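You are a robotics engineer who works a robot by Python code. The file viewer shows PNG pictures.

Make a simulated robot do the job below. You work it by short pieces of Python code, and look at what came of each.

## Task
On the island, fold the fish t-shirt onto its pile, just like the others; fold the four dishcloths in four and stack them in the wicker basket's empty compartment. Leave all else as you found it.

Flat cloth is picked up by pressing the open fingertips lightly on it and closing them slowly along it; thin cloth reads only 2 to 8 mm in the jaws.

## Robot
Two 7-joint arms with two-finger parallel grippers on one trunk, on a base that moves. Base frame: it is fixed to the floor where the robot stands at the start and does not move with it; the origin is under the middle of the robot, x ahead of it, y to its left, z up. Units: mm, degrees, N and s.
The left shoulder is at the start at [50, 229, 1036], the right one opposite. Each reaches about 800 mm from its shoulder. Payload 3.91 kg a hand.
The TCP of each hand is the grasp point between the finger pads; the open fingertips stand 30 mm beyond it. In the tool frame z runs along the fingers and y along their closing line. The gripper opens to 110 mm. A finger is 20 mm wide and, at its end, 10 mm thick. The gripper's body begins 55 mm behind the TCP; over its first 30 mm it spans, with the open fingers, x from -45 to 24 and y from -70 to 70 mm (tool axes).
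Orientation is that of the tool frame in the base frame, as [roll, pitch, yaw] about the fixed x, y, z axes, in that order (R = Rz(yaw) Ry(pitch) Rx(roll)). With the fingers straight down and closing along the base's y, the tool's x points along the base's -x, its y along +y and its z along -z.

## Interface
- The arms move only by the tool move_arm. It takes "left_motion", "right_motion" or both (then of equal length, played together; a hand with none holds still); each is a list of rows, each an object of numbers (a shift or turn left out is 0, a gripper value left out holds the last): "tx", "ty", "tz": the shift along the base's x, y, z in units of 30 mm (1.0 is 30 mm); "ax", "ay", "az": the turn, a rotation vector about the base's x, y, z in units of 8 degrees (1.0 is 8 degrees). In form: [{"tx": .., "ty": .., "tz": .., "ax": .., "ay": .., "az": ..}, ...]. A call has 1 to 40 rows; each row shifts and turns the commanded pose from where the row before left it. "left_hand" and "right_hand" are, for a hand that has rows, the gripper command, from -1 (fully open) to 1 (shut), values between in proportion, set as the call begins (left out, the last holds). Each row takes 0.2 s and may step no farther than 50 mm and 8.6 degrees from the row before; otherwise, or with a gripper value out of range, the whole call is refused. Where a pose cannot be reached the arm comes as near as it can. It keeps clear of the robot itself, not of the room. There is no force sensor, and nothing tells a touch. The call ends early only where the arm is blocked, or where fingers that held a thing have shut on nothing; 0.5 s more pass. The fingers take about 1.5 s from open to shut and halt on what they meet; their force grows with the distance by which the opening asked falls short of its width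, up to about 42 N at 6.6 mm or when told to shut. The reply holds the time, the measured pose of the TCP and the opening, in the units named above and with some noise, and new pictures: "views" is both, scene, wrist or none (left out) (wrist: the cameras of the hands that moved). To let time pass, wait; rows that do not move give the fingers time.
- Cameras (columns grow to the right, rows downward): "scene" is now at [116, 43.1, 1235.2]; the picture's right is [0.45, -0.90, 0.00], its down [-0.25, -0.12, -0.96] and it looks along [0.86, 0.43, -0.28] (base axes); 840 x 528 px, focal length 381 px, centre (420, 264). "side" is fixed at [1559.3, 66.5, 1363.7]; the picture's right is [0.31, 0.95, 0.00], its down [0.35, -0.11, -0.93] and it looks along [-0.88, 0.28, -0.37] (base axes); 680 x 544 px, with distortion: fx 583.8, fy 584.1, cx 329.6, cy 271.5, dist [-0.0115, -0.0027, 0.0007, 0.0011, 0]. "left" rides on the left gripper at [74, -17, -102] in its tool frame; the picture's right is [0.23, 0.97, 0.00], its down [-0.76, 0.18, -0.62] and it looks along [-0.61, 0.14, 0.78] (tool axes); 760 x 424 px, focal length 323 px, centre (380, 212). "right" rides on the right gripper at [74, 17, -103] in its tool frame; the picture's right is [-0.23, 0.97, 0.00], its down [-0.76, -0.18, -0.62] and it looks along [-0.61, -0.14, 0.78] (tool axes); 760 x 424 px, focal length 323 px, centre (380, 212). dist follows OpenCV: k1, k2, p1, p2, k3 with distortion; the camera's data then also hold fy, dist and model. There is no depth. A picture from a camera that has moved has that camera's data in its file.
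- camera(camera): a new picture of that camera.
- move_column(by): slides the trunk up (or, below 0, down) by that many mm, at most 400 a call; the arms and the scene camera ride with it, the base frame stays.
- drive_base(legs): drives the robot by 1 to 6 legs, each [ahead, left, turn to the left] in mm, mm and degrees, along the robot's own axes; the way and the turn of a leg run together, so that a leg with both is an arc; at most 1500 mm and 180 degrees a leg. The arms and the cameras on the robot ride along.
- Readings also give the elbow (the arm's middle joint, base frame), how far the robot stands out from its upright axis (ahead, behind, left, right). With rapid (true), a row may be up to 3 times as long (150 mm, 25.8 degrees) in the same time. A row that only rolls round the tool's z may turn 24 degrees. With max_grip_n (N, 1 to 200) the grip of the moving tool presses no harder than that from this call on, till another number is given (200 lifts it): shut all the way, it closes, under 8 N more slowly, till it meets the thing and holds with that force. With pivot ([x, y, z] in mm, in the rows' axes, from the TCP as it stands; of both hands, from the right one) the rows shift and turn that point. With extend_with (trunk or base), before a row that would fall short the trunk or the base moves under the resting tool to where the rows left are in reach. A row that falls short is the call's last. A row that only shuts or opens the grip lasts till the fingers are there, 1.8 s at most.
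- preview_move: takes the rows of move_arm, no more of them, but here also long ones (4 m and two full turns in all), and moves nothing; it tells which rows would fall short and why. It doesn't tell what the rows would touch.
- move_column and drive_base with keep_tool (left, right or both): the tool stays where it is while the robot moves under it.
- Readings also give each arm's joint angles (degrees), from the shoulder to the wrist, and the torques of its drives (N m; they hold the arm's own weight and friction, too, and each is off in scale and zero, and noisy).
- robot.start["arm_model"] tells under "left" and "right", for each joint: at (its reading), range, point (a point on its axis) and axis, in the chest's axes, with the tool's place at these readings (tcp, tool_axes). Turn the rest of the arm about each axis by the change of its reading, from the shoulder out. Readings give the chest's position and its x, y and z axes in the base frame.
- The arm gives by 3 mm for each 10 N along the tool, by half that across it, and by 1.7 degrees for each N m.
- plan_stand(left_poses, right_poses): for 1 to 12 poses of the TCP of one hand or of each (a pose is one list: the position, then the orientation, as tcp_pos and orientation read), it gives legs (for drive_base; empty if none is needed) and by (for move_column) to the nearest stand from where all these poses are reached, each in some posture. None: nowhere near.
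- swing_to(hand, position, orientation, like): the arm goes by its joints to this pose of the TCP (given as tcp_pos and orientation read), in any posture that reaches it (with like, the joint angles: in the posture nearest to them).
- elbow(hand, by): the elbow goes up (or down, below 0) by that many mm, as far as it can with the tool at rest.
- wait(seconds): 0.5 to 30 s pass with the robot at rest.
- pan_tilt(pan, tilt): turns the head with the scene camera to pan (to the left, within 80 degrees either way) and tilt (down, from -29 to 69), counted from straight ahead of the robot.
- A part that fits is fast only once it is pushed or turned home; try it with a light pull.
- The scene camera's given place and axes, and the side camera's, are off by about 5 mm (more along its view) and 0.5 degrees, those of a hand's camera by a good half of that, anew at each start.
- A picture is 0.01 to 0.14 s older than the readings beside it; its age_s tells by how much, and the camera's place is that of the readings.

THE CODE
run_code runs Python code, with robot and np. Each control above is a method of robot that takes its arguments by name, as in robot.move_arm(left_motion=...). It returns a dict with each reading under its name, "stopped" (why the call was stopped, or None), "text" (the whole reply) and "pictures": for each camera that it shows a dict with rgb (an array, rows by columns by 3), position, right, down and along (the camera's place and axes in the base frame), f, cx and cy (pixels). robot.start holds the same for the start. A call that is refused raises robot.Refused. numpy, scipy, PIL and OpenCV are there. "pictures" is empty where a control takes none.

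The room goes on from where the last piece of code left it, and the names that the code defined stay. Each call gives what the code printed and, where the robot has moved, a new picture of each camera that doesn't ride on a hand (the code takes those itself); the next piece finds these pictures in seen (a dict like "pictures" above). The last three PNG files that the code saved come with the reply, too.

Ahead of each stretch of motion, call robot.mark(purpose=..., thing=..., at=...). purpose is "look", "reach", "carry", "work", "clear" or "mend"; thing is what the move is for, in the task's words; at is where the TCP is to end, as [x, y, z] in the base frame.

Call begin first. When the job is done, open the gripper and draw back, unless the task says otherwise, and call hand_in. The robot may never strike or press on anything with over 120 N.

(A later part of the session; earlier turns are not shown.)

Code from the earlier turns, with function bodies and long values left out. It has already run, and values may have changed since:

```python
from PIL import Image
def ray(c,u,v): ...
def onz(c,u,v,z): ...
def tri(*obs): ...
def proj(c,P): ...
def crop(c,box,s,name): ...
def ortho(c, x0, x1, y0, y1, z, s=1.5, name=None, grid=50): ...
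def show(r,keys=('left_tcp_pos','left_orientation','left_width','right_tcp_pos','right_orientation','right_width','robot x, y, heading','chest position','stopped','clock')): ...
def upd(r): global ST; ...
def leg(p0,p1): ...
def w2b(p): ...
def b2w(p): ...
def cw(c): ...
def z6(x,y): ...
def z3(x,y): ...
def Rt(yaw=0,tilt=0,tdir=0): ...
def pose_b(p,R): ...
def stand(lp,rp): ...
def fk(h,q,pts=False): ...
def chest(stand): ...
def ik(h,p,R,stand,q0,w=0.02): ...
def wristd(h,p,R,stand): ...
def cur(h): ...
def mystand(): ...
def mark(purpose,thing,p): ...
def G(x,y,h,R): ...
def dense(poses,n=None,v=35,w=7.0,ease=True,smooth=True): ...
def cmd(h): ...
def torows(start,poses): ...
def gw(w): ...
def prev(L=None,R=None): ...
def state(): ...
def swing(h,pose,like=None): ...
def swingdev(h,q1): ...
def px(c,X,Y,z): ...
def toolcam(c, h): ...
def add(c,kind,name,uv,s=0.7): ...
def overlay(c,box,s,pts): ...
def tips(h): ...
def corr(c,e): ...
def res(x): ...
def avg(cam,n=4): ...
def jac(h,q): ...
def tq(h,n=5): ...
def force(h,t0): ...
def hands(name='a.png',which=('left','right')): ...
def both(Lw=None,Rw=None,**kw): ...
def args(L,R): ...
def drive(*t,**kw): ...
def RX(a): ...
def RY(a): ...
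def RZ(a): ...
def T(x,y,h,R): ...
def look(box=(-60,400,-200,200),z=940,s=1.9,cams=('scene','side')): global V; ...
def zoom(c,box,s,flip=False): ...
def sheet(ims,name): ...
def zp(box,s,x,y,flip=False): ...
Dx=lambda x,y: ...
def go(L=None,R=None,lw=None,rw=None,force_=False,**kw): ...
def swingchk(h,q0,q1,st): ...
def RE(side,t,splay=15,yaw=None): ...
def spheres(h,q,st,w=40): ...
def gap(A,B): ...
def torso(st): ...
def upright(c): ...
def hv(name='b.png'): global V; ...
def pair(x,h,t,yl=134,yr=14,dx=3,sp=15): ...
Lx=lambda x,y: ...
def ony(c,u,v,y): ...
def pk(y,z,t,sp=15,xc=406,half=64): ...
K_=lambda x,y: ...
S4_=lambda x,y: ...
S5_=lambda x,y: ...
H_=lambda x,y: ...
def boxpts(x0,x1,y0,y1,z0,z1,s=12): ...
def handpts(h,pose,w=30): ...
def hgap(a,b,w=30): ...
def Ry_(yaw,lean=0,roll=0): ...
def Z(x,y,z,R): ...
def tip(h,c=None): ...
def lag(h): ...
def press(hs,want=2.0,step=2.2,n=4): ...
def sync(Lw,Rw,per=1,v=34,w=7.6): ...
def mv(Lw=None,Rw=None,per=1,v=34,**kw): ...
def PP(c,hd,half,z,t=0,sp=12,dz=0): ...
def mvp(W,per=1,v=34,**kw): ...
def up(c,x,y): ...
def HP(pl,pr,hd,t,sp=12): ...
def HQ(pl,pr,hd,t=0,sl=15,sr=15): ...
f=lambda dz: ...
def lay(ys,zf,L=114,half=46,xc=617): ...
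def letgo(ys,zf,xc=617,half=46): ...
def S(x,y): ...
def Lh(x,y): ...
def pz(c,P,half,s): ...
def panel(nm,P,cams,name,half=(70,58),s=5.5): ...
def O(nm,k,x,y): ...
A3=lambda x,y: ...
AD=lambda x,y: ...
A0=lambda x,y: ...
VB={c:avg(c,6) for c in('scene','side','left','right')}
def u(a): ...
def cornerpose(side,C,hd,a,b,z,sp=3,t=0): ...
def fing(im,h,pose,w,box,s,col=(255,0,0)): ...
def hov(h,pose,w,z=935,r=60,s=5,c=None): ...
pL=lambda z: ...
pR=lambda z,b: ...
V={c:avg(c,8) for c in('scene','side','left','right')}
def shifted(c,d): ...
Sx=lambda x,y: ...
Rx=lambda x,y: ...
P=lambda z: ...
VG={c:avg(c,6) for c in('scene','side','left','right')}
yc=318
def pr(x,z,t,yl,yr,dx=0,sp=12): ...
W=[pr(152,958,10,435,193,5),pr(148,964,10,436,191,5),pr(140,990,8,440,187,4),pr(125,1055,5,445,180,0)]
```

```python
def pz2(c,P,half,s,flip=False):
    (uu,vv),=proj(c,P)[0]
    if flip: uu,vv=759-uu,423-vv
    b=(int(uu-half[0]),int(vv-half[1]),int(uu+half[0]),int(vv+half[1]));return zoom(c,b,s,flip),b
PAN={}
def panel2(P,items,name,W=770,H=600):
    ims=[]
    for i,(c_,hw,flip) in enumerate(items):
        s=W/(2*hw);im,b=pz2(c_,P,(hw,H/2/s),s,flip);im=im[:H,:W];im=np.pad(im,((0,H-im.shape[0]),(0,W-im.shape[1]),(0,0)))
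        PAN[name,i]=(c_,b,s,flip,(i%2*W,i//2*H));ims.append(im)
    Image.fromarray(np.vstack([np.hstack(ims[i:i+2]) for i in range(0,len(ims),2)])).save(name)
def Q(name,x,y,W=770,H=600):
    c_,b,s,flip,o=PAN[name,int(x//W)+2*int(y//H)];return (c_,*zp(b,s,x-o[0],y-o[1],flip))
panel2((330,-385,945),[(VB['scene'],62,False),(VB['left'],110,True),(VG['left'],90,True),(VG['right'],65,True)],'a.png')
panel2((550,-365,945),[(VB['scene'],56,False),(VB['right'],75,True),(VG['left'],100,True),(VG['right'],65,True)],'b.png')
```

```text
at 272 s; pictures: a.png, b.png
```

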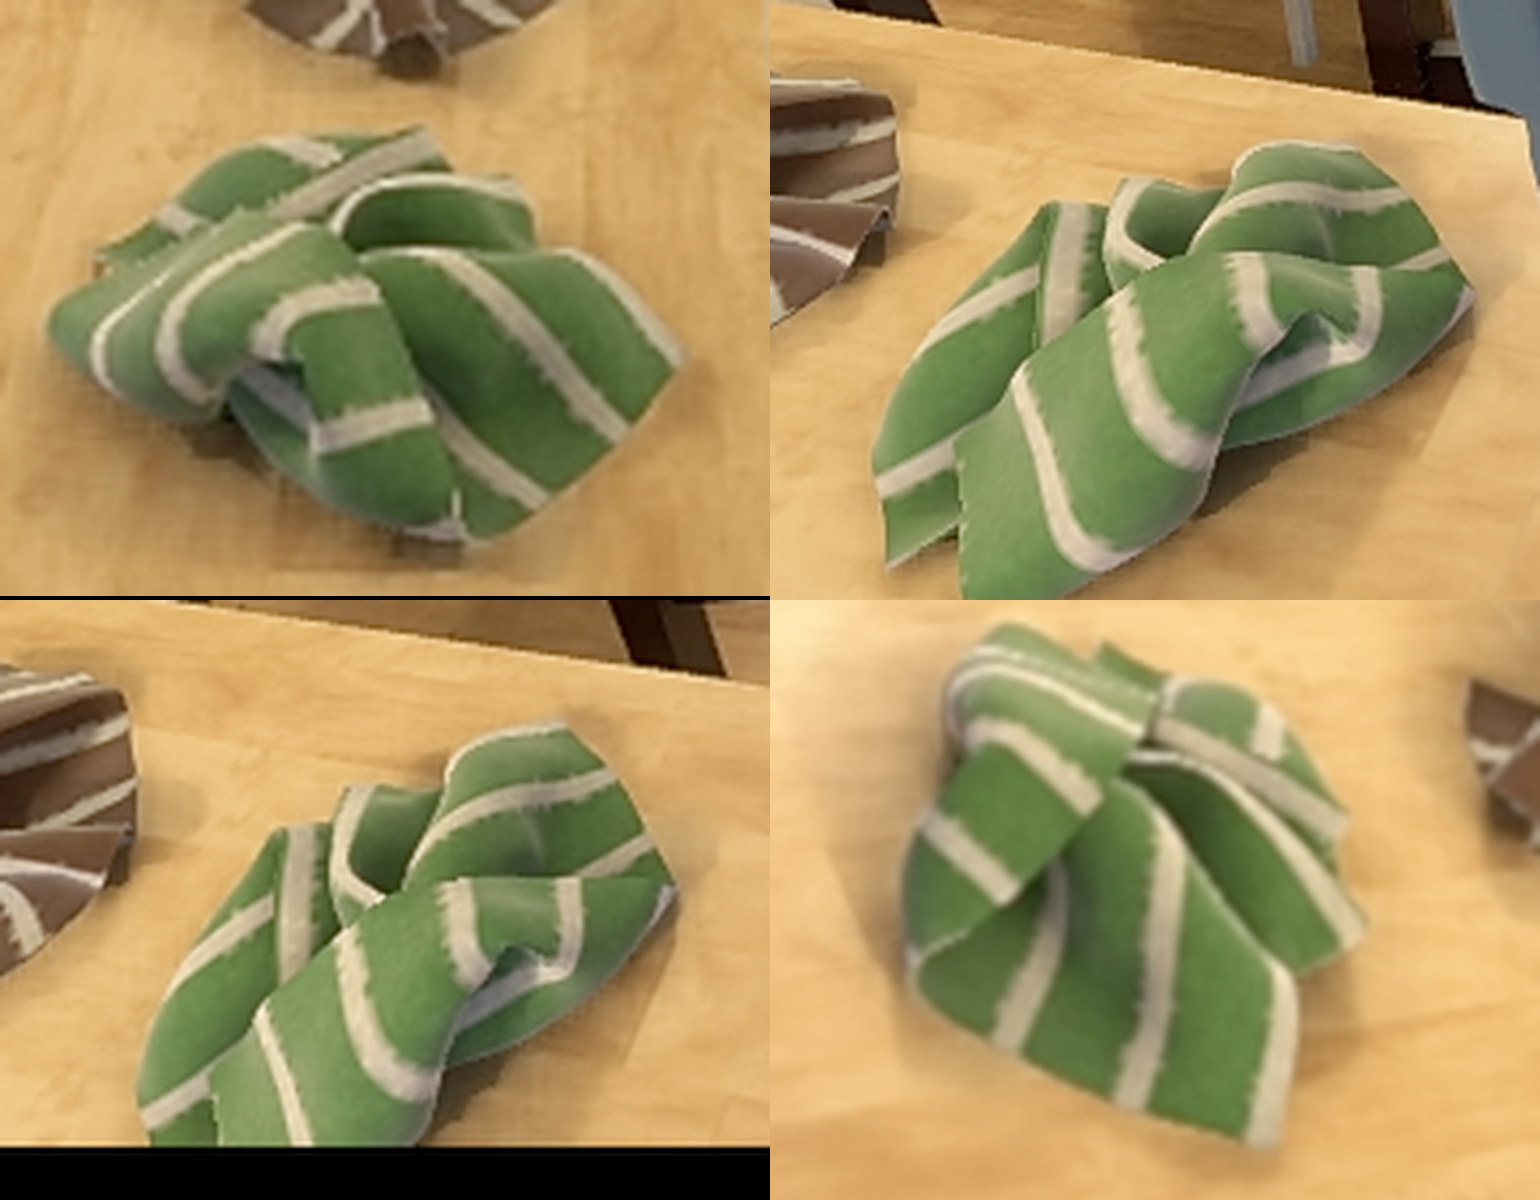

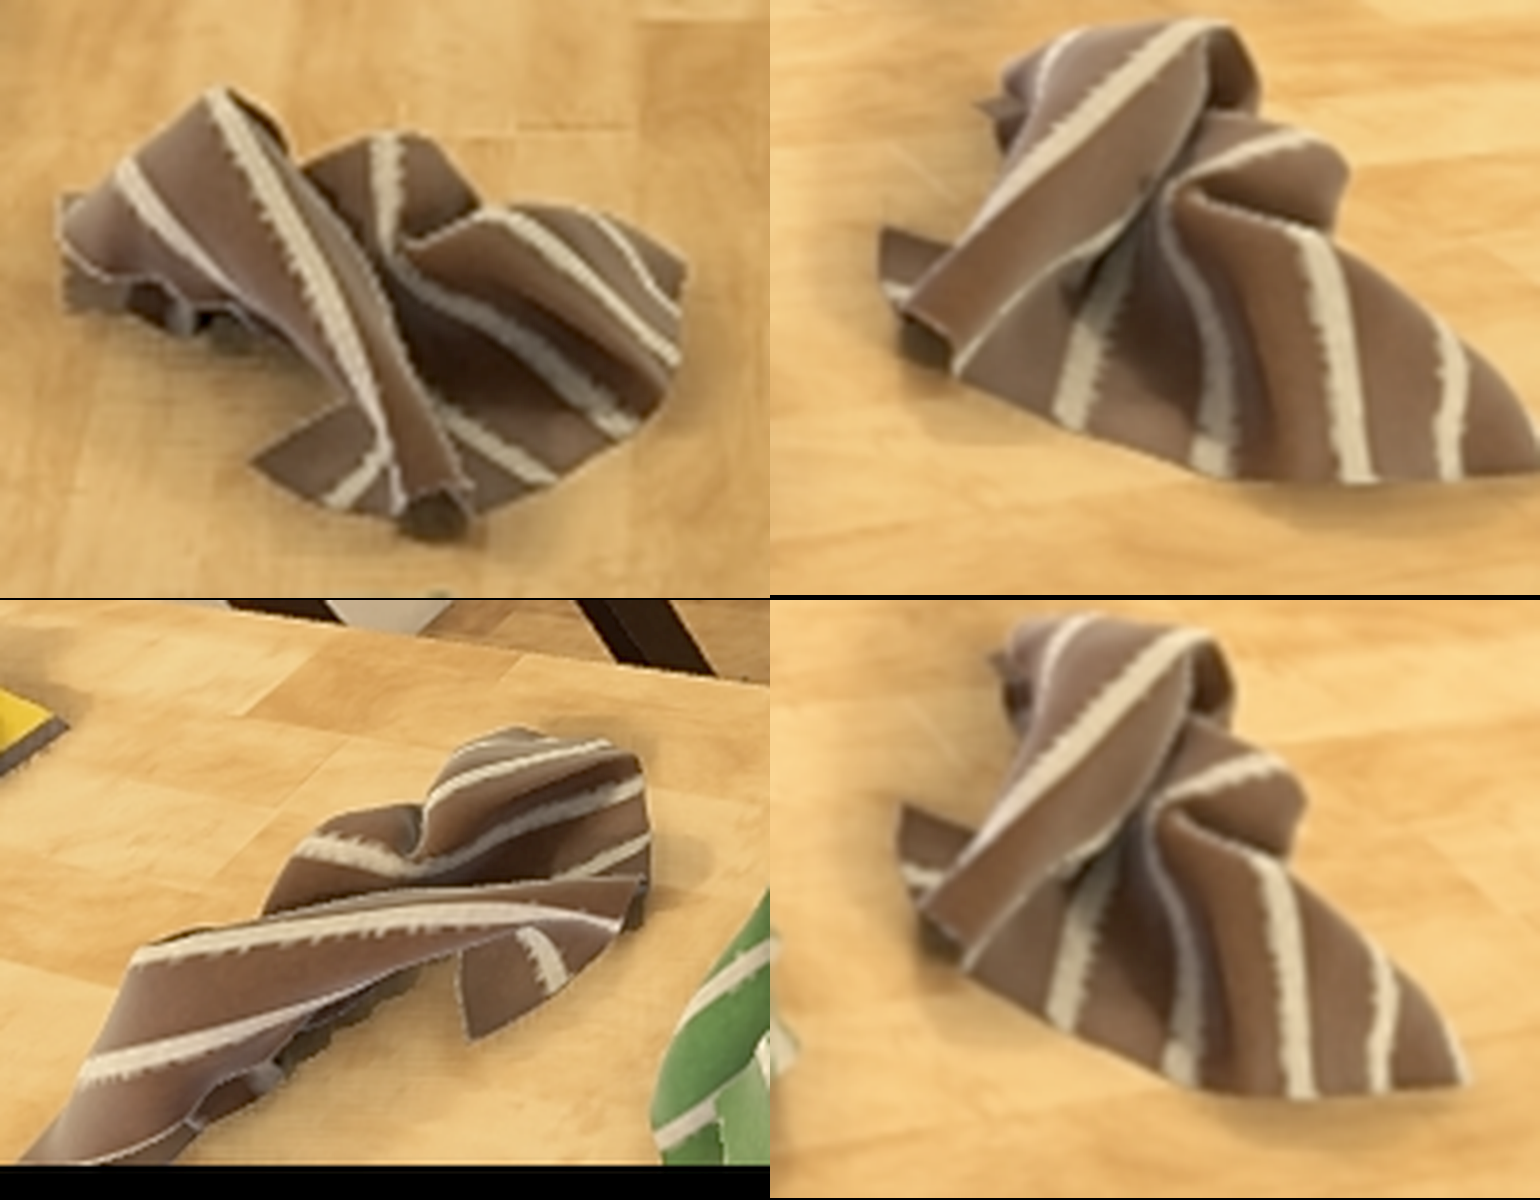

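```python
panel2((345,-320,945),[(VB['left'],55,True),(VG['left'],45,True),(VG['side'],32,False),(V['scene'],45,False)],'c.png')
print(VB['left']['position'].round(),VG['left']['position'].round())
```

```text
[  97. -222. 1227.] [  19. -224. 1375.]
at 272 s; pictures: c.png
```

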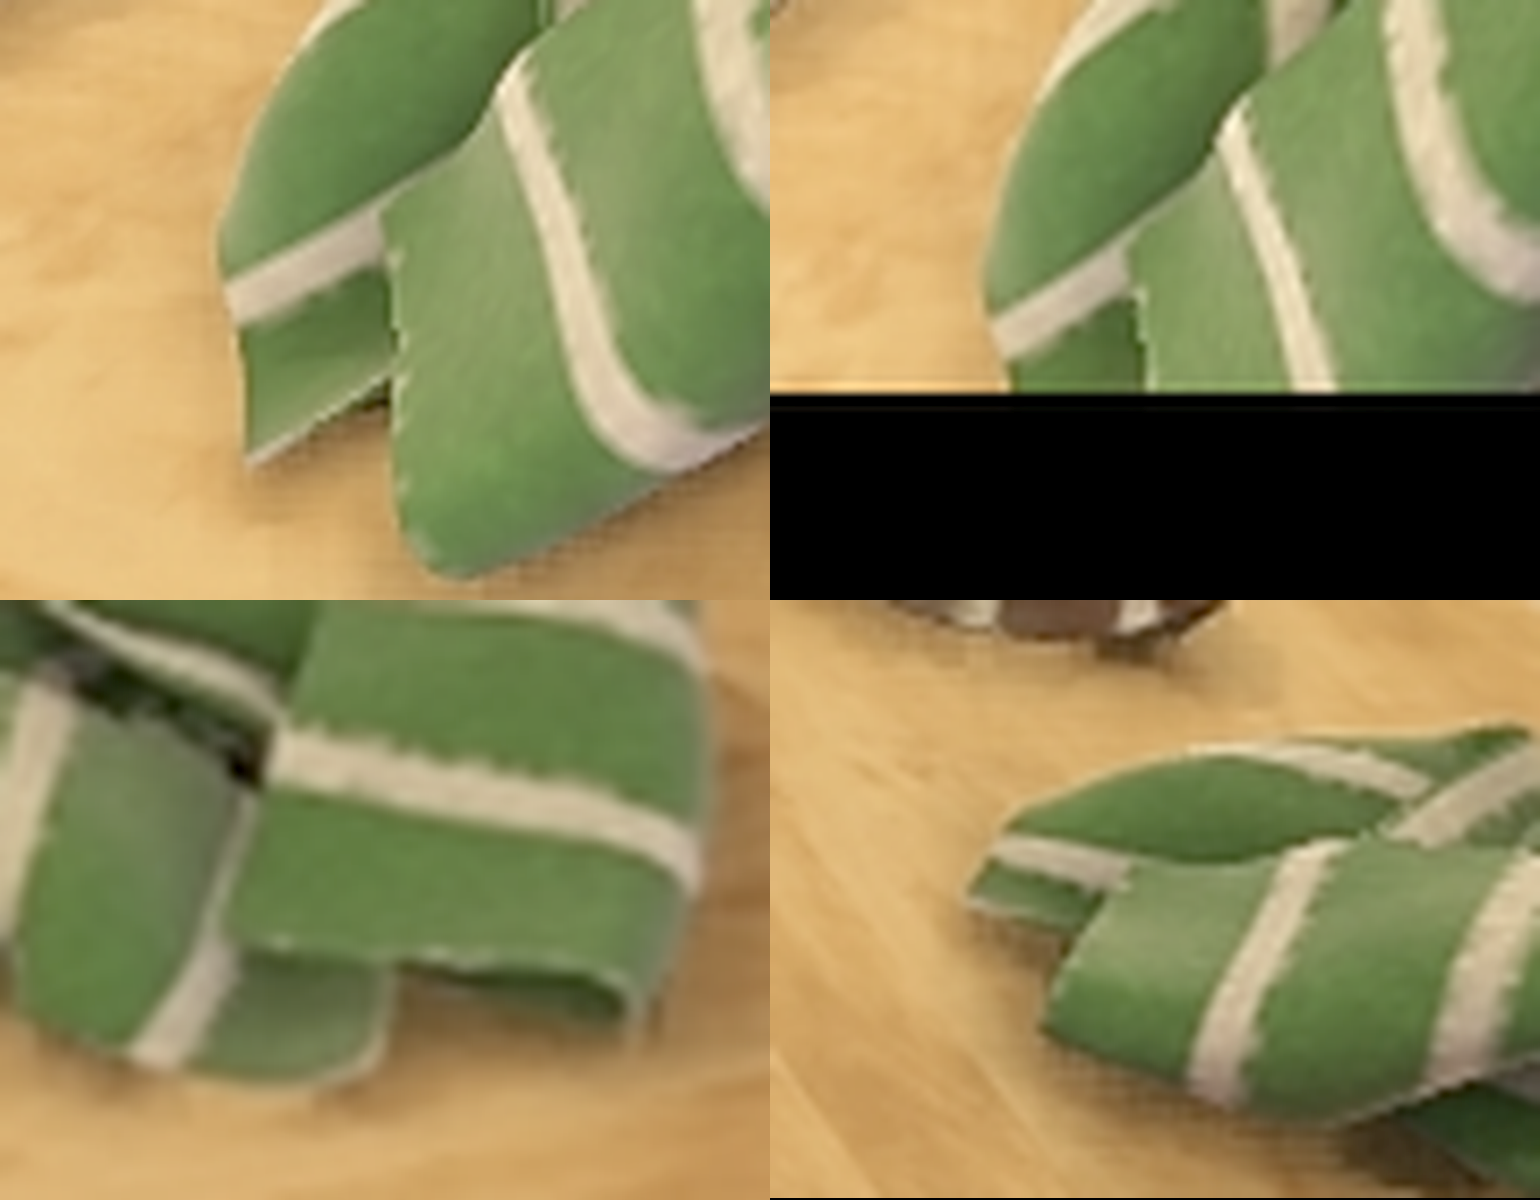

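```python
q=lambda x,y:Q('c.png',x,y)
print('G1',tri(q(382,210),q(1130,232),q(225,945),q(1135,862)))
print('stripe edge',tri(q(497,92),q(268,785),q(1322,840)))
print('tube end',tri(q(418,560),q(628,1000),q(1042,1020)))
print('G3',tri(q(248,465),q(385,1045),q(965,903)))
print('G3 stripe',tri(q(237,325),q(182,1075),q(993,862)),tri(q(224,292),q(130,1055),q(1005,833)))
q=lambda x,y:Q('a.png',x,y)
print('G2',tri(q(686,362),q(1355,147),q(562,722),q(1278,1150)))
print('G2 right frame',onz(*q(1278,1150),935),onz(*q(1130,1110),935),onz(*q(1010,1058),935),onz(*q(1297,1000),935))
print('G2 edge stripe',tri(q(622,440),q(1405,193),q(1130,1108)),tri(q(545,500),q(1442,253),q(1008,1055)))
print('white edge top',tri(q(570,250),q(1245,160),q(1275,965)))
q=lambda x,y:Q('b.png',x,y)
print('N1',tri(q(248,462),q(882,225),q(470,1040),q(900,800)))
print('N1 stripe',tri(q(338,508),q(885,293),q(558,988),q(903,873)))
print('N2',tri(q(688,265),q(1472,1085)))
```

```text
G1 (array([ 364.4, -331.8,  939.1]), [2.8, 2.1, 0.7, 2.9])
stripe edge (array([ 348.9, -347.2,  955.1]), [2.3, 0.7, 2.6])
tube end (array([ 323.3, -294.5,  935.9]), [1.4, 2.0, 3.1])
G3 (array([ 359.1, -299.1,  934.8]), [3.1, 2.7, 4.3])
G3 stripe (array([ 380.2, -317.2,  929.2]), [1.8, 1.0, 2.3]) (array([ 385.7, -320.8,  931.5]), [2.6, 1.3, 2.6])
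G2 (array([ 311.5, -463.2,  942.6]), [3.9, 5.6, 5.5, 11.8])
G2 right frame [ 331.1608254  -454.26126777  935.        ] [ 296.25773503 -437.383135    935.        ] [ 270.11583838 -418.01939222  935.        ] [ 362.36998323 -413.2987008   935.        ]
G2 edge stripe (array([ 281.6, -446.6,  944.1]), [4.3, 4.8, 8.2]) (array([ 257.9, -426.3,  943.3]), [3.8, 4.6, 6.8])
white edge top (array([ 324.1, -430.1,  970.8]), [5.5, 6.3, 9.0])
N1 (array([ 470.2, -327.8,  951.8]), [6.9, 7.8, 8.0, 8.5])
N1 stripe (array([ 456.7, -352.3,  946.1]), [7.3, 7.3, 8.1, 8.5])
N2 (array([ 575.4, -451.2,  952.6]), [8.6, 8.6])
at 272 s; pictures: none, as the robot has not moved
```

```python
gL=lambda z,sp=3:cornerpose('left',(364,-332),-43,-19,9,z,sp)
gR=lambda z,sp=-16:cornerpose('right',(322,-467),66,19,6,z,sp)
for st in [(-297,y,h,z) for y in(-330,-370,-410) for h in(-4,-9,-14) for z in (1235,)]:
    print(st,wristd('left',*gL(936),st),wristd('right',*gR(935),st),wristd('left',*gL(1000),st),wristd('right',*gR(935,-22),st))
```

```text
(-297, -330, -4, 1235) 625 557 621 542
(-297, -330, -9, 1235) 605 577 600 561
(-297, -330, -14, 1235) 585 597 580 581
(-297, -370, -4, 1235) 613 568 608 554
(-297, -370, -9, 1235) 593 588 588 573
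(-297, -370, -14, 1235) 573 607 567 593
(-297, -410, -4, 1235) 603 582 598 569
(-297, -410, -9, 1235) 583 602 578 588
(-297, -410, -14, 1235) 563 621 558 607
at 272 s; pictures: none, as the robot has not moved
```

```python
mark('reach','green dishcloth',(345,-322,1030))
drive((-298,-365,-10));state()
L_,R_=sync([Z(270,-300,1045,RZ(-28)@RE('left',3,8)),gL(1000)],[Z(130,-570,1065,RZ(5)@RE('right',3,8)),Z(165,-545,1065,RZ(22)@RE('right',0,3))],[4,4])
print([hgap(a,b) for a,b in zip(L_,R_)],min(handpts('right',p)[handpts('right',p)[:,1]<-655][:,2].min(initial=9999) for p in R_));prev(L_,R_)
```

```text
stand (np.float64(-300.2), np.float64(-367.0), -10.5, np.float64(1235.6)) None None
 left: tcp [ 153.5 -309.9 1084.2] tip [ 155.1 -316.4 1055. ] z [ 0.05 -0.22 -0.97] y [ 0.98 -0.17  0.09] w 34.2 q [ 108.   45. -105.  112.  101.  -70.  -26.] tq [11.03, -0.74, 6.23, -0.85, 0.06, 0.19, -0.01]
 right: tcp [ 105.7 -582.7 1084.2] tip [ 109.5 -576.9 1055. ] z [ 0.13  0.19 -0.97] y [-0.98  0.17 -0.09] w 34.4 q [ 111.   45. -109.  112.  103.  -68.  -28.] tq [11.56, -1.41, 6.05, -1.63, -0.09, 0.11, -0.04]
[213, 213, 212, 210, 204, 194, 181, 165] 1146.6470258419927
PREVIEW every row is in reach
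at 279 s; pictures: scene, side
```

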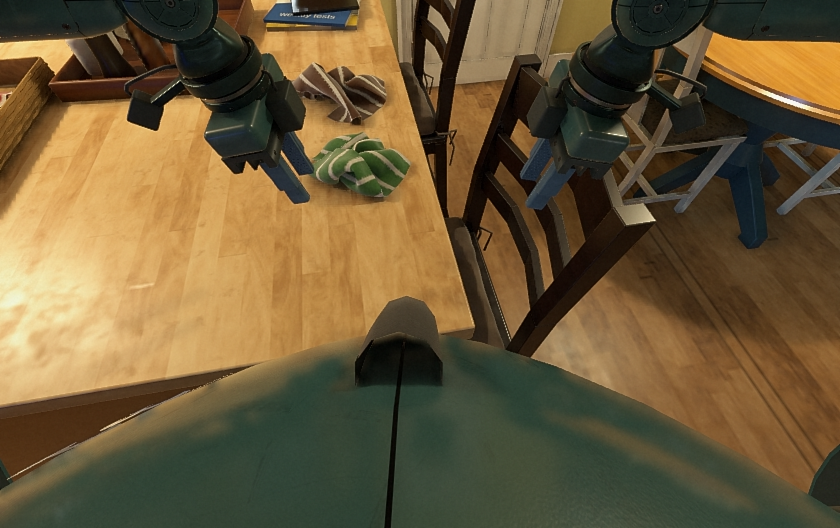

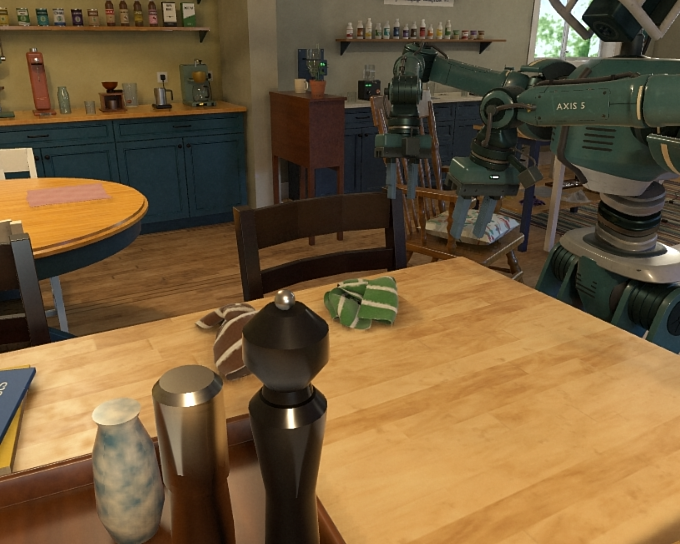

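```python
V0={c:avg(c,4) for c in('scene','left','right')}
go(L_,R_,lw=32,rw=32)
hv()
sheet([hov('left',gL(940),32,z=941,r=70,s=4.5),zoom(V['left'],(260,200,500,424),3,True)],'a.png')
```

```text
t 281.1 stand [-300.7 -367.1  -10.6 1235.6]
 left: tcp [ 344.6 -324.7 1030.2] tip [ 343.6 -325.8 1000.2] z [-0.03 -0.04 -1.  ] y [ 0.73 -0.68  0.  ] w 31.3 q [  93.   13. -103.   40.  104.  -84.  -97.] tq [16.87, 0.28, 3.78, -0.56, -0.03, 0.08, 0.05]
 right: tcp [ 165.4 -546.  1095.3] tip [ 164.8 -544.6 1065.3] z [-0.02  0.05 -1.  ] y [-0.93 -0.38  0.  ] w 31.5 q [ 108.   26. -106.   88.  109.  -82.  -64.] tq [14.66, 0.65, 5.98, -1.62, -0.18, 0.05, 0.01]
at 281 s; pictures: scene, side, b.png, a.png
```

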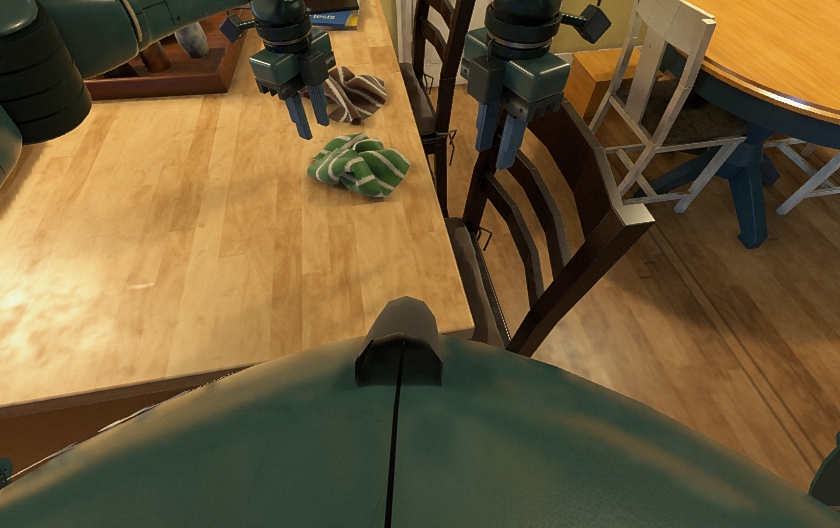

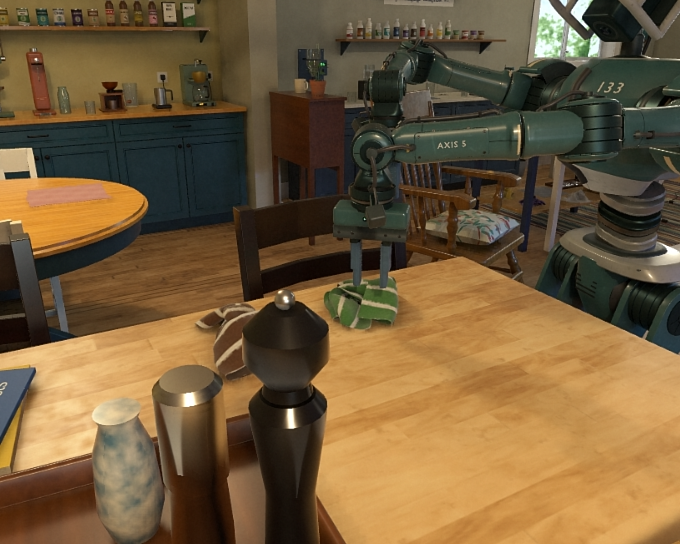

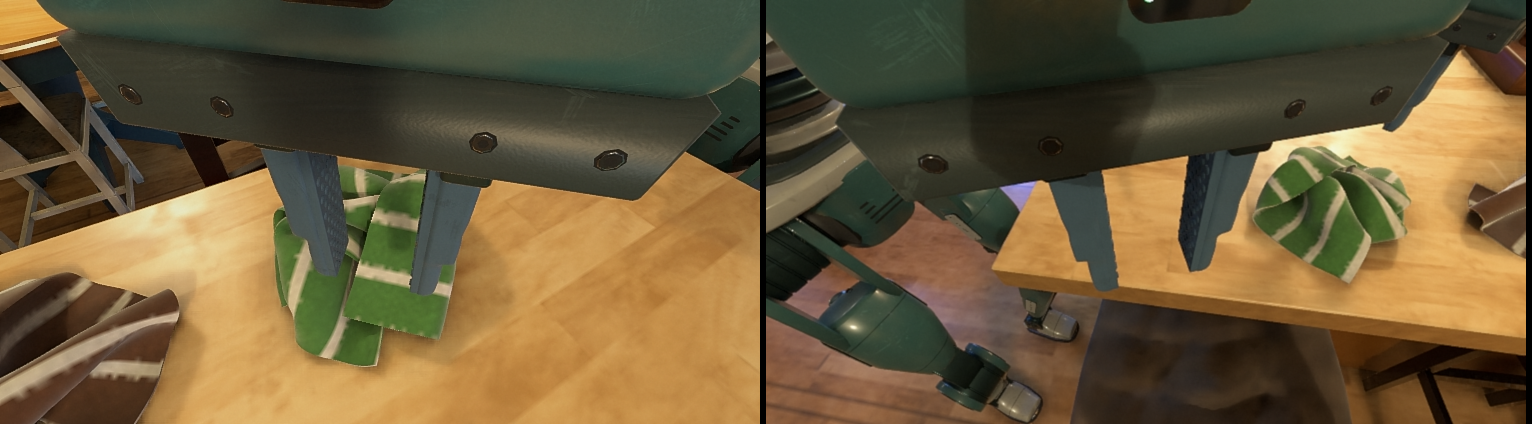

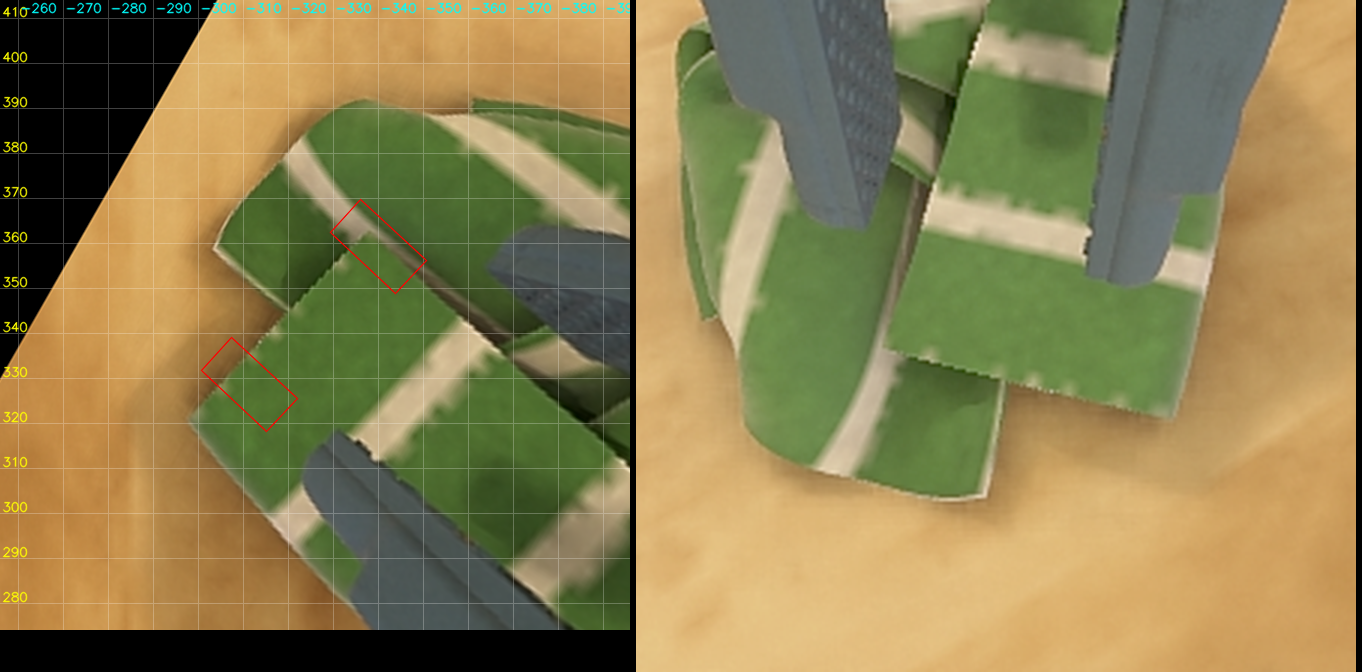

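```python
V={c:avg(c,8) for c in('scene','side','left','right')}
panel2((348,-325,945),[(V0['left'],75,True),(V['left'],95,True),(V['right'],50,True),(V0['right'],50,True)],'c.png')
print(V0['left']['position'].round(),V['left']['position'].round())
```

```text
[ 146. -217. 1167.] [ 386. -258. 1128.]
at 281 s; pictures: c.png
```

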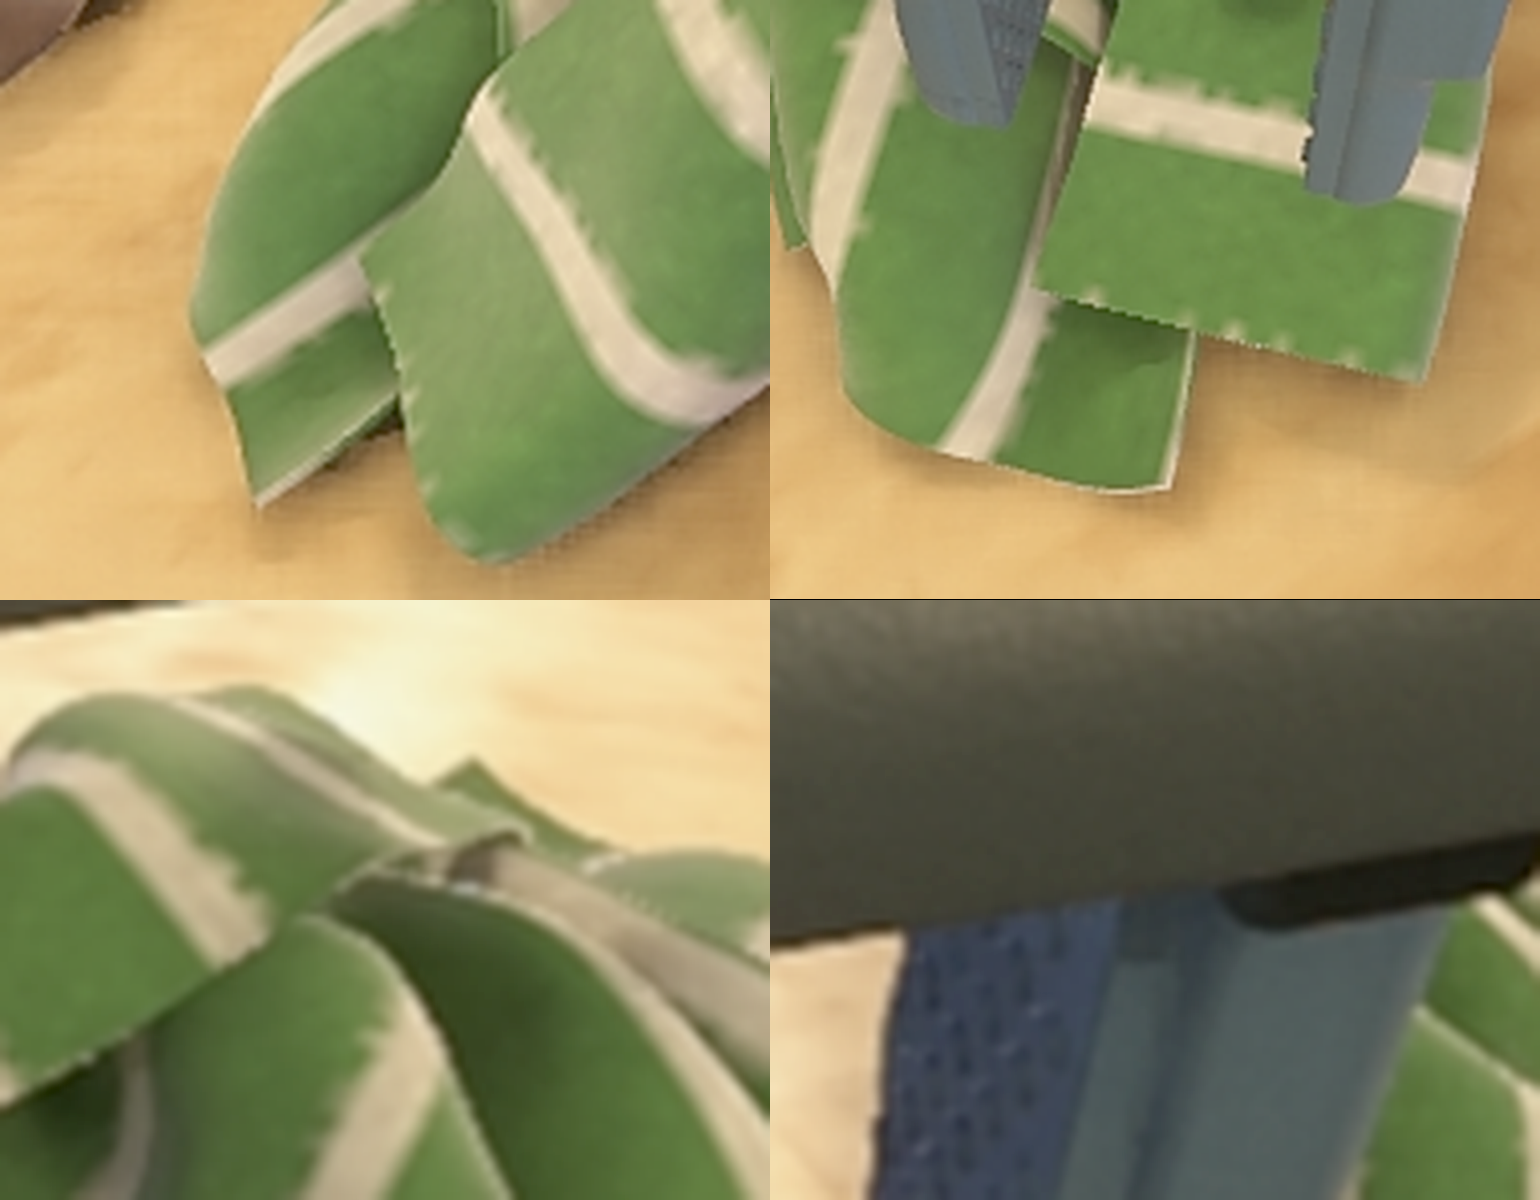

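```python
q=lambda x,y:Q('c.png',x,y)
for n,a,b in [('G1',(358,250),(1032,289)),('stripe near',(467,120),(1085,128)),('stripe far',(486,90),(1100,75)),('tube end',(470,556),(1427,381)),('G3',(257,508),(1170,490)),('G3 stripe a',(223,388),(993,460)),('G3 stripe b',(203,352),(940,452)),('G3 side',(190,315),(845,395))]:
    print(n,tri(q(*a),q(*b)))
```

```text
G1 (array([ 362.8, -336.1,  941.2]), [1.3, 1.3])
stripe near (array([ 346.9, -349.1,  955.3]), [0.9, 0.9])
stripe far (array([ 342.3, -351.8,  960.9]), [1.9, 1.9])
tube end (array([ 319.6, -296.5,  939.4]), [1.5, 1.5])
G3 (array([ 357.8, -303.3,  933.8]), [1.6, 1.6])
G3 stripe a (array([ 377.4, -319.9,  931.6]), [1.5, 1.5])
G3 stripe b (array([ 383.5, -324.4,  932.7]), [1.4, 1.4])
G3 side (array([ 392.5, -334.7,  931.8]), [5.4, 5.4])
at 281 s; pictures: none, as the robot has not moved
```

```python
gL=lambda z,a=-15:cornerpose('left',(362.8,-336.1),-47,a,12,z,3,10)
mark('reach','green dishcloth',(340,-330,968))
mv([gL(965),gL(948),gL(938.5)],None,[3,2,2],lw=34)
print(lag('left'))
hv('a.png')
sheet([zoom(V['left'],(260,170,500,350),4,True),zoom(V['side'],(315,265,415,340),6)],'b.png')
```

```text
t 282.8 stand [-300.4 -367.2  -10.6 1236. ]
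 left: tcp [ 341.2 -328.7  968.4] tip [ 343.6 -333.6  938.9] z [ 0.08 -0.16 -0.98] y [ 0.68 -0.72  0.17] w 34.2 q [  88.   21. -103.   54.  101.  -68.  -95.] tq [15.63, -0.38, 4.96, -0.51, -0.04, 0.19, 0.04]
 right: tcp [ 165.6 -546.3 1095.2] tip [ 164.9 -544.9 1065.2] z [-0.02  0.05 -1.  ] y [-0.93 -0.38  0.  ] w 31.5 q [ 108.   26. -106.   88.  109.  -82.  -64.] tq [14.04, -0.33, 5.96, -1.92, -0.06, -0.05, -0.03]
0.3962567536015058
at 283 s; pictures: scene, side, a.png, b.png
```

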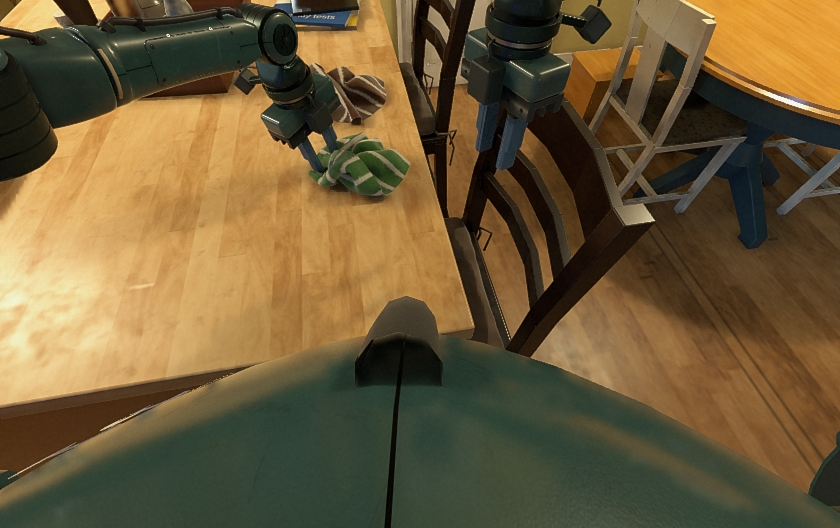

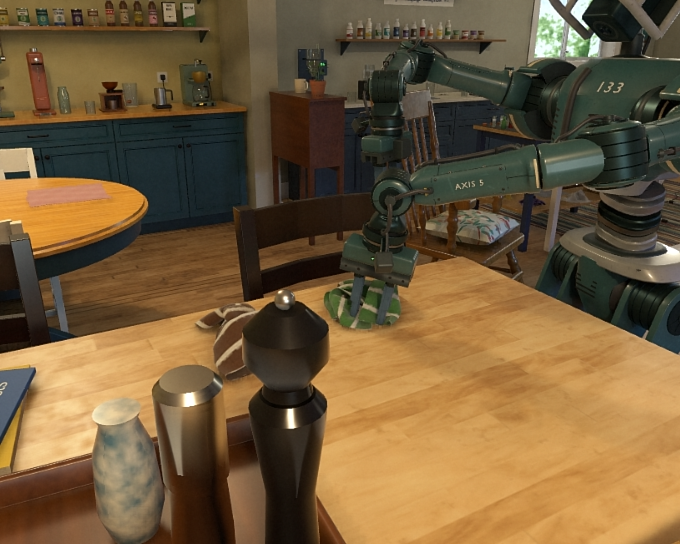

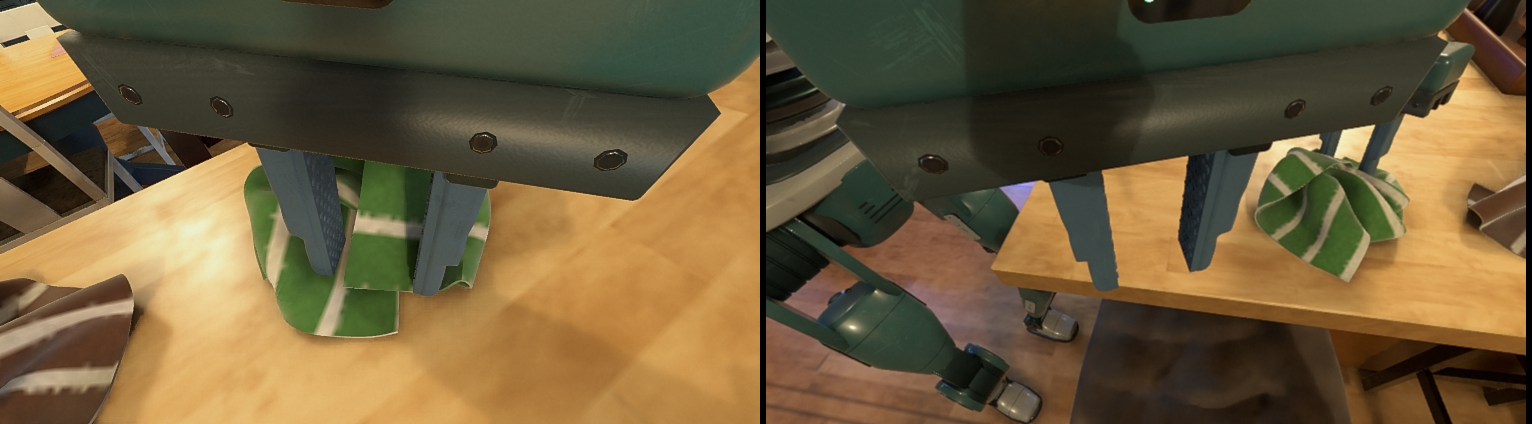

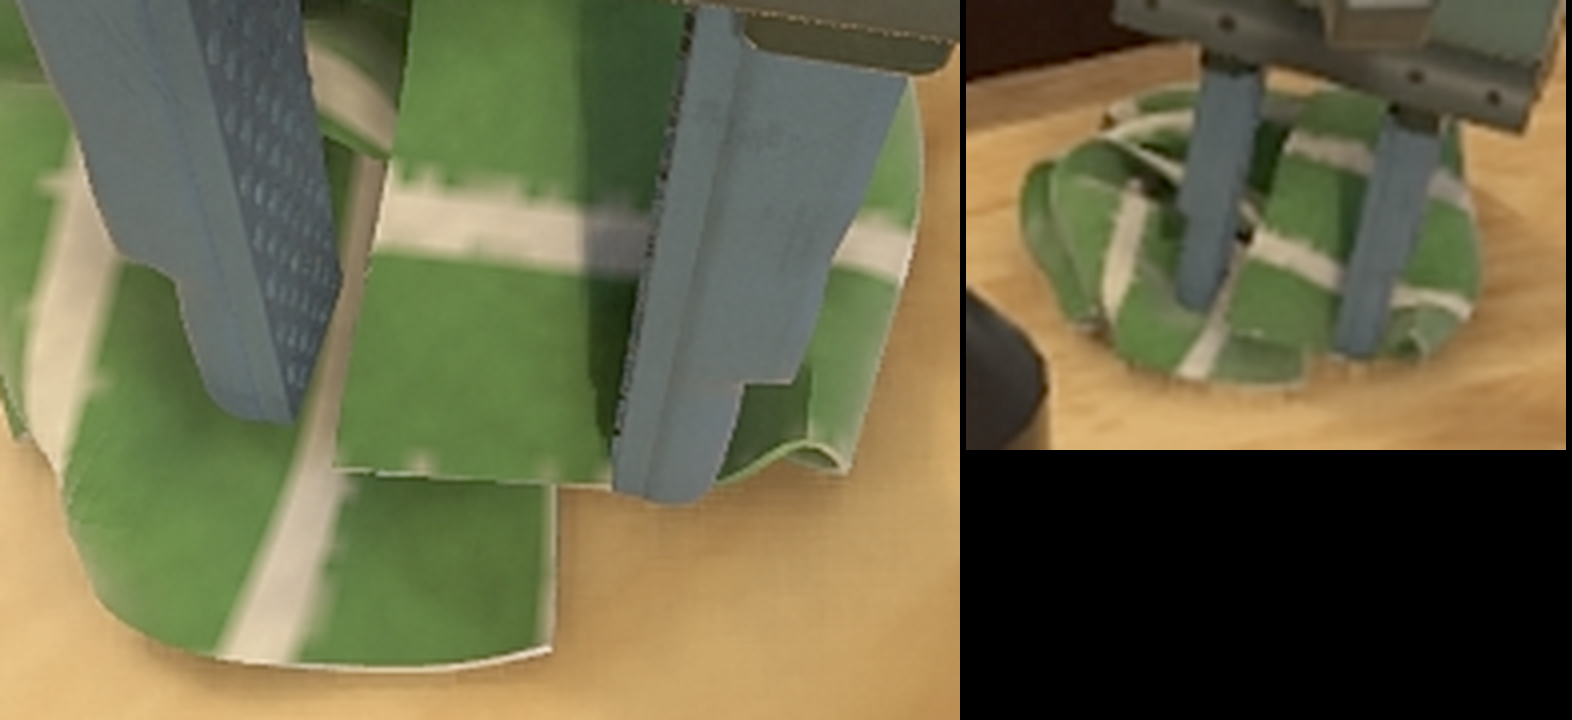

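```python
bz=(260,170,500,350)
def zat(c,uv,xy):
    o,d=ray(c,*uv);t=(np.array(xy)-o[:2])@d[:2]/(d[:2]@d[:2]);return (o+t*d).round(1)
print('G1',zat(V['left'],zp(bz,4,335,466,True),(362.8,-336.1)))
print('stripe',zat(V['left'],zp(bz,4,372,252,True),(346.9,-349.1)))
print('G3',zat(V['left'],zp(bz,4,552,650,True),(357.8,-303.3)))
p,R=cur('left');t=tip('left')
for sg in(1,-1): print([(t+R[:,0]*a+R[:,1]*sg*17).round(1) for a in(10,-10)])
```

```text
G1 [ 363.  -336.1  936.8]
stripe [ 347.2 -349.2  950.3]
G3 [ 356.2 -302.7  939.8]
[array([ 362.4, -339. ,  941.3]), array([ 347.7, -352.6,  942.4])]
[array([ 339.4, -314.7,  935.4]), array([ 324.7, -328.2,  936.5])]
at 283 s; pictures: none, as the robot has not moved
```

```python
mark('work','green dishcloth',(331,-318,965))
mv([gL(937,-18),gL(935,-30)],None,[1,2],lw=0)
go(lw=0,quiet=True);state()
hv('a.png')
sheet([zoom(V['left'],(260,170,500,350),4,True),zoom(V['side'],(315,265,415,340),6)],'b.png')
```

```text
t 284.0 stand [-300.8 -367.3  -10.6 1236.1]
 left: tcp [ 330.3 -317.7  966.1] tip [ 332.8 -322.7  936.6] z [ 0.08 -0.17 -0.98] y [ 0.67 -0.72  0.18] w 7.3 q [  88.   24. -104.   60.   99.  -66.  -93.] tq [14.04, 0.47, 4.34, -0.06, -0.02, 0.07, 0.05]
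 right: tcp [ 165.3 -546.4 1095.3] tip [ 164.6 -544.9 1065.3] z [-0.02  0.05 -1.  ] y [-0.93 -0.38  0.  ] w 31.5 q [ 108.   26. -106.   88.  109.  -82.  -64.] tq [13.97, 0.01, 5.76, -2.01, -0.05, -0.02, -0.04]
 left: tcp [ 330.7 -317.6  966.4] tip [ 333.1 -322.6  936.9] z [ 0.08 -0.17 -0.98] y [ 0.67 -0.72  0.18] w 2.9 q [  88.   24. -104.   59.  100.  -67.  -94.] tq [12.82, -0.13, 4.16, -0.25, 0.04, -0.1, 0.0]
 right: tcp [ 165.2 -546.5 1095.4] tip [ 164.6 -545.  1065.4] z [-0.02  0.05 -1.  ] y [-0.93 -0.38  0.  ] w 31.5 q [ 108.   26. -106.   88.  109.  -82.  -64.] tq [14.05, -0.05, 5.88, -2.04, -0.08, -0.04, -0.02]
at 285 s; pictures: scene, side, a.png, b.png
```

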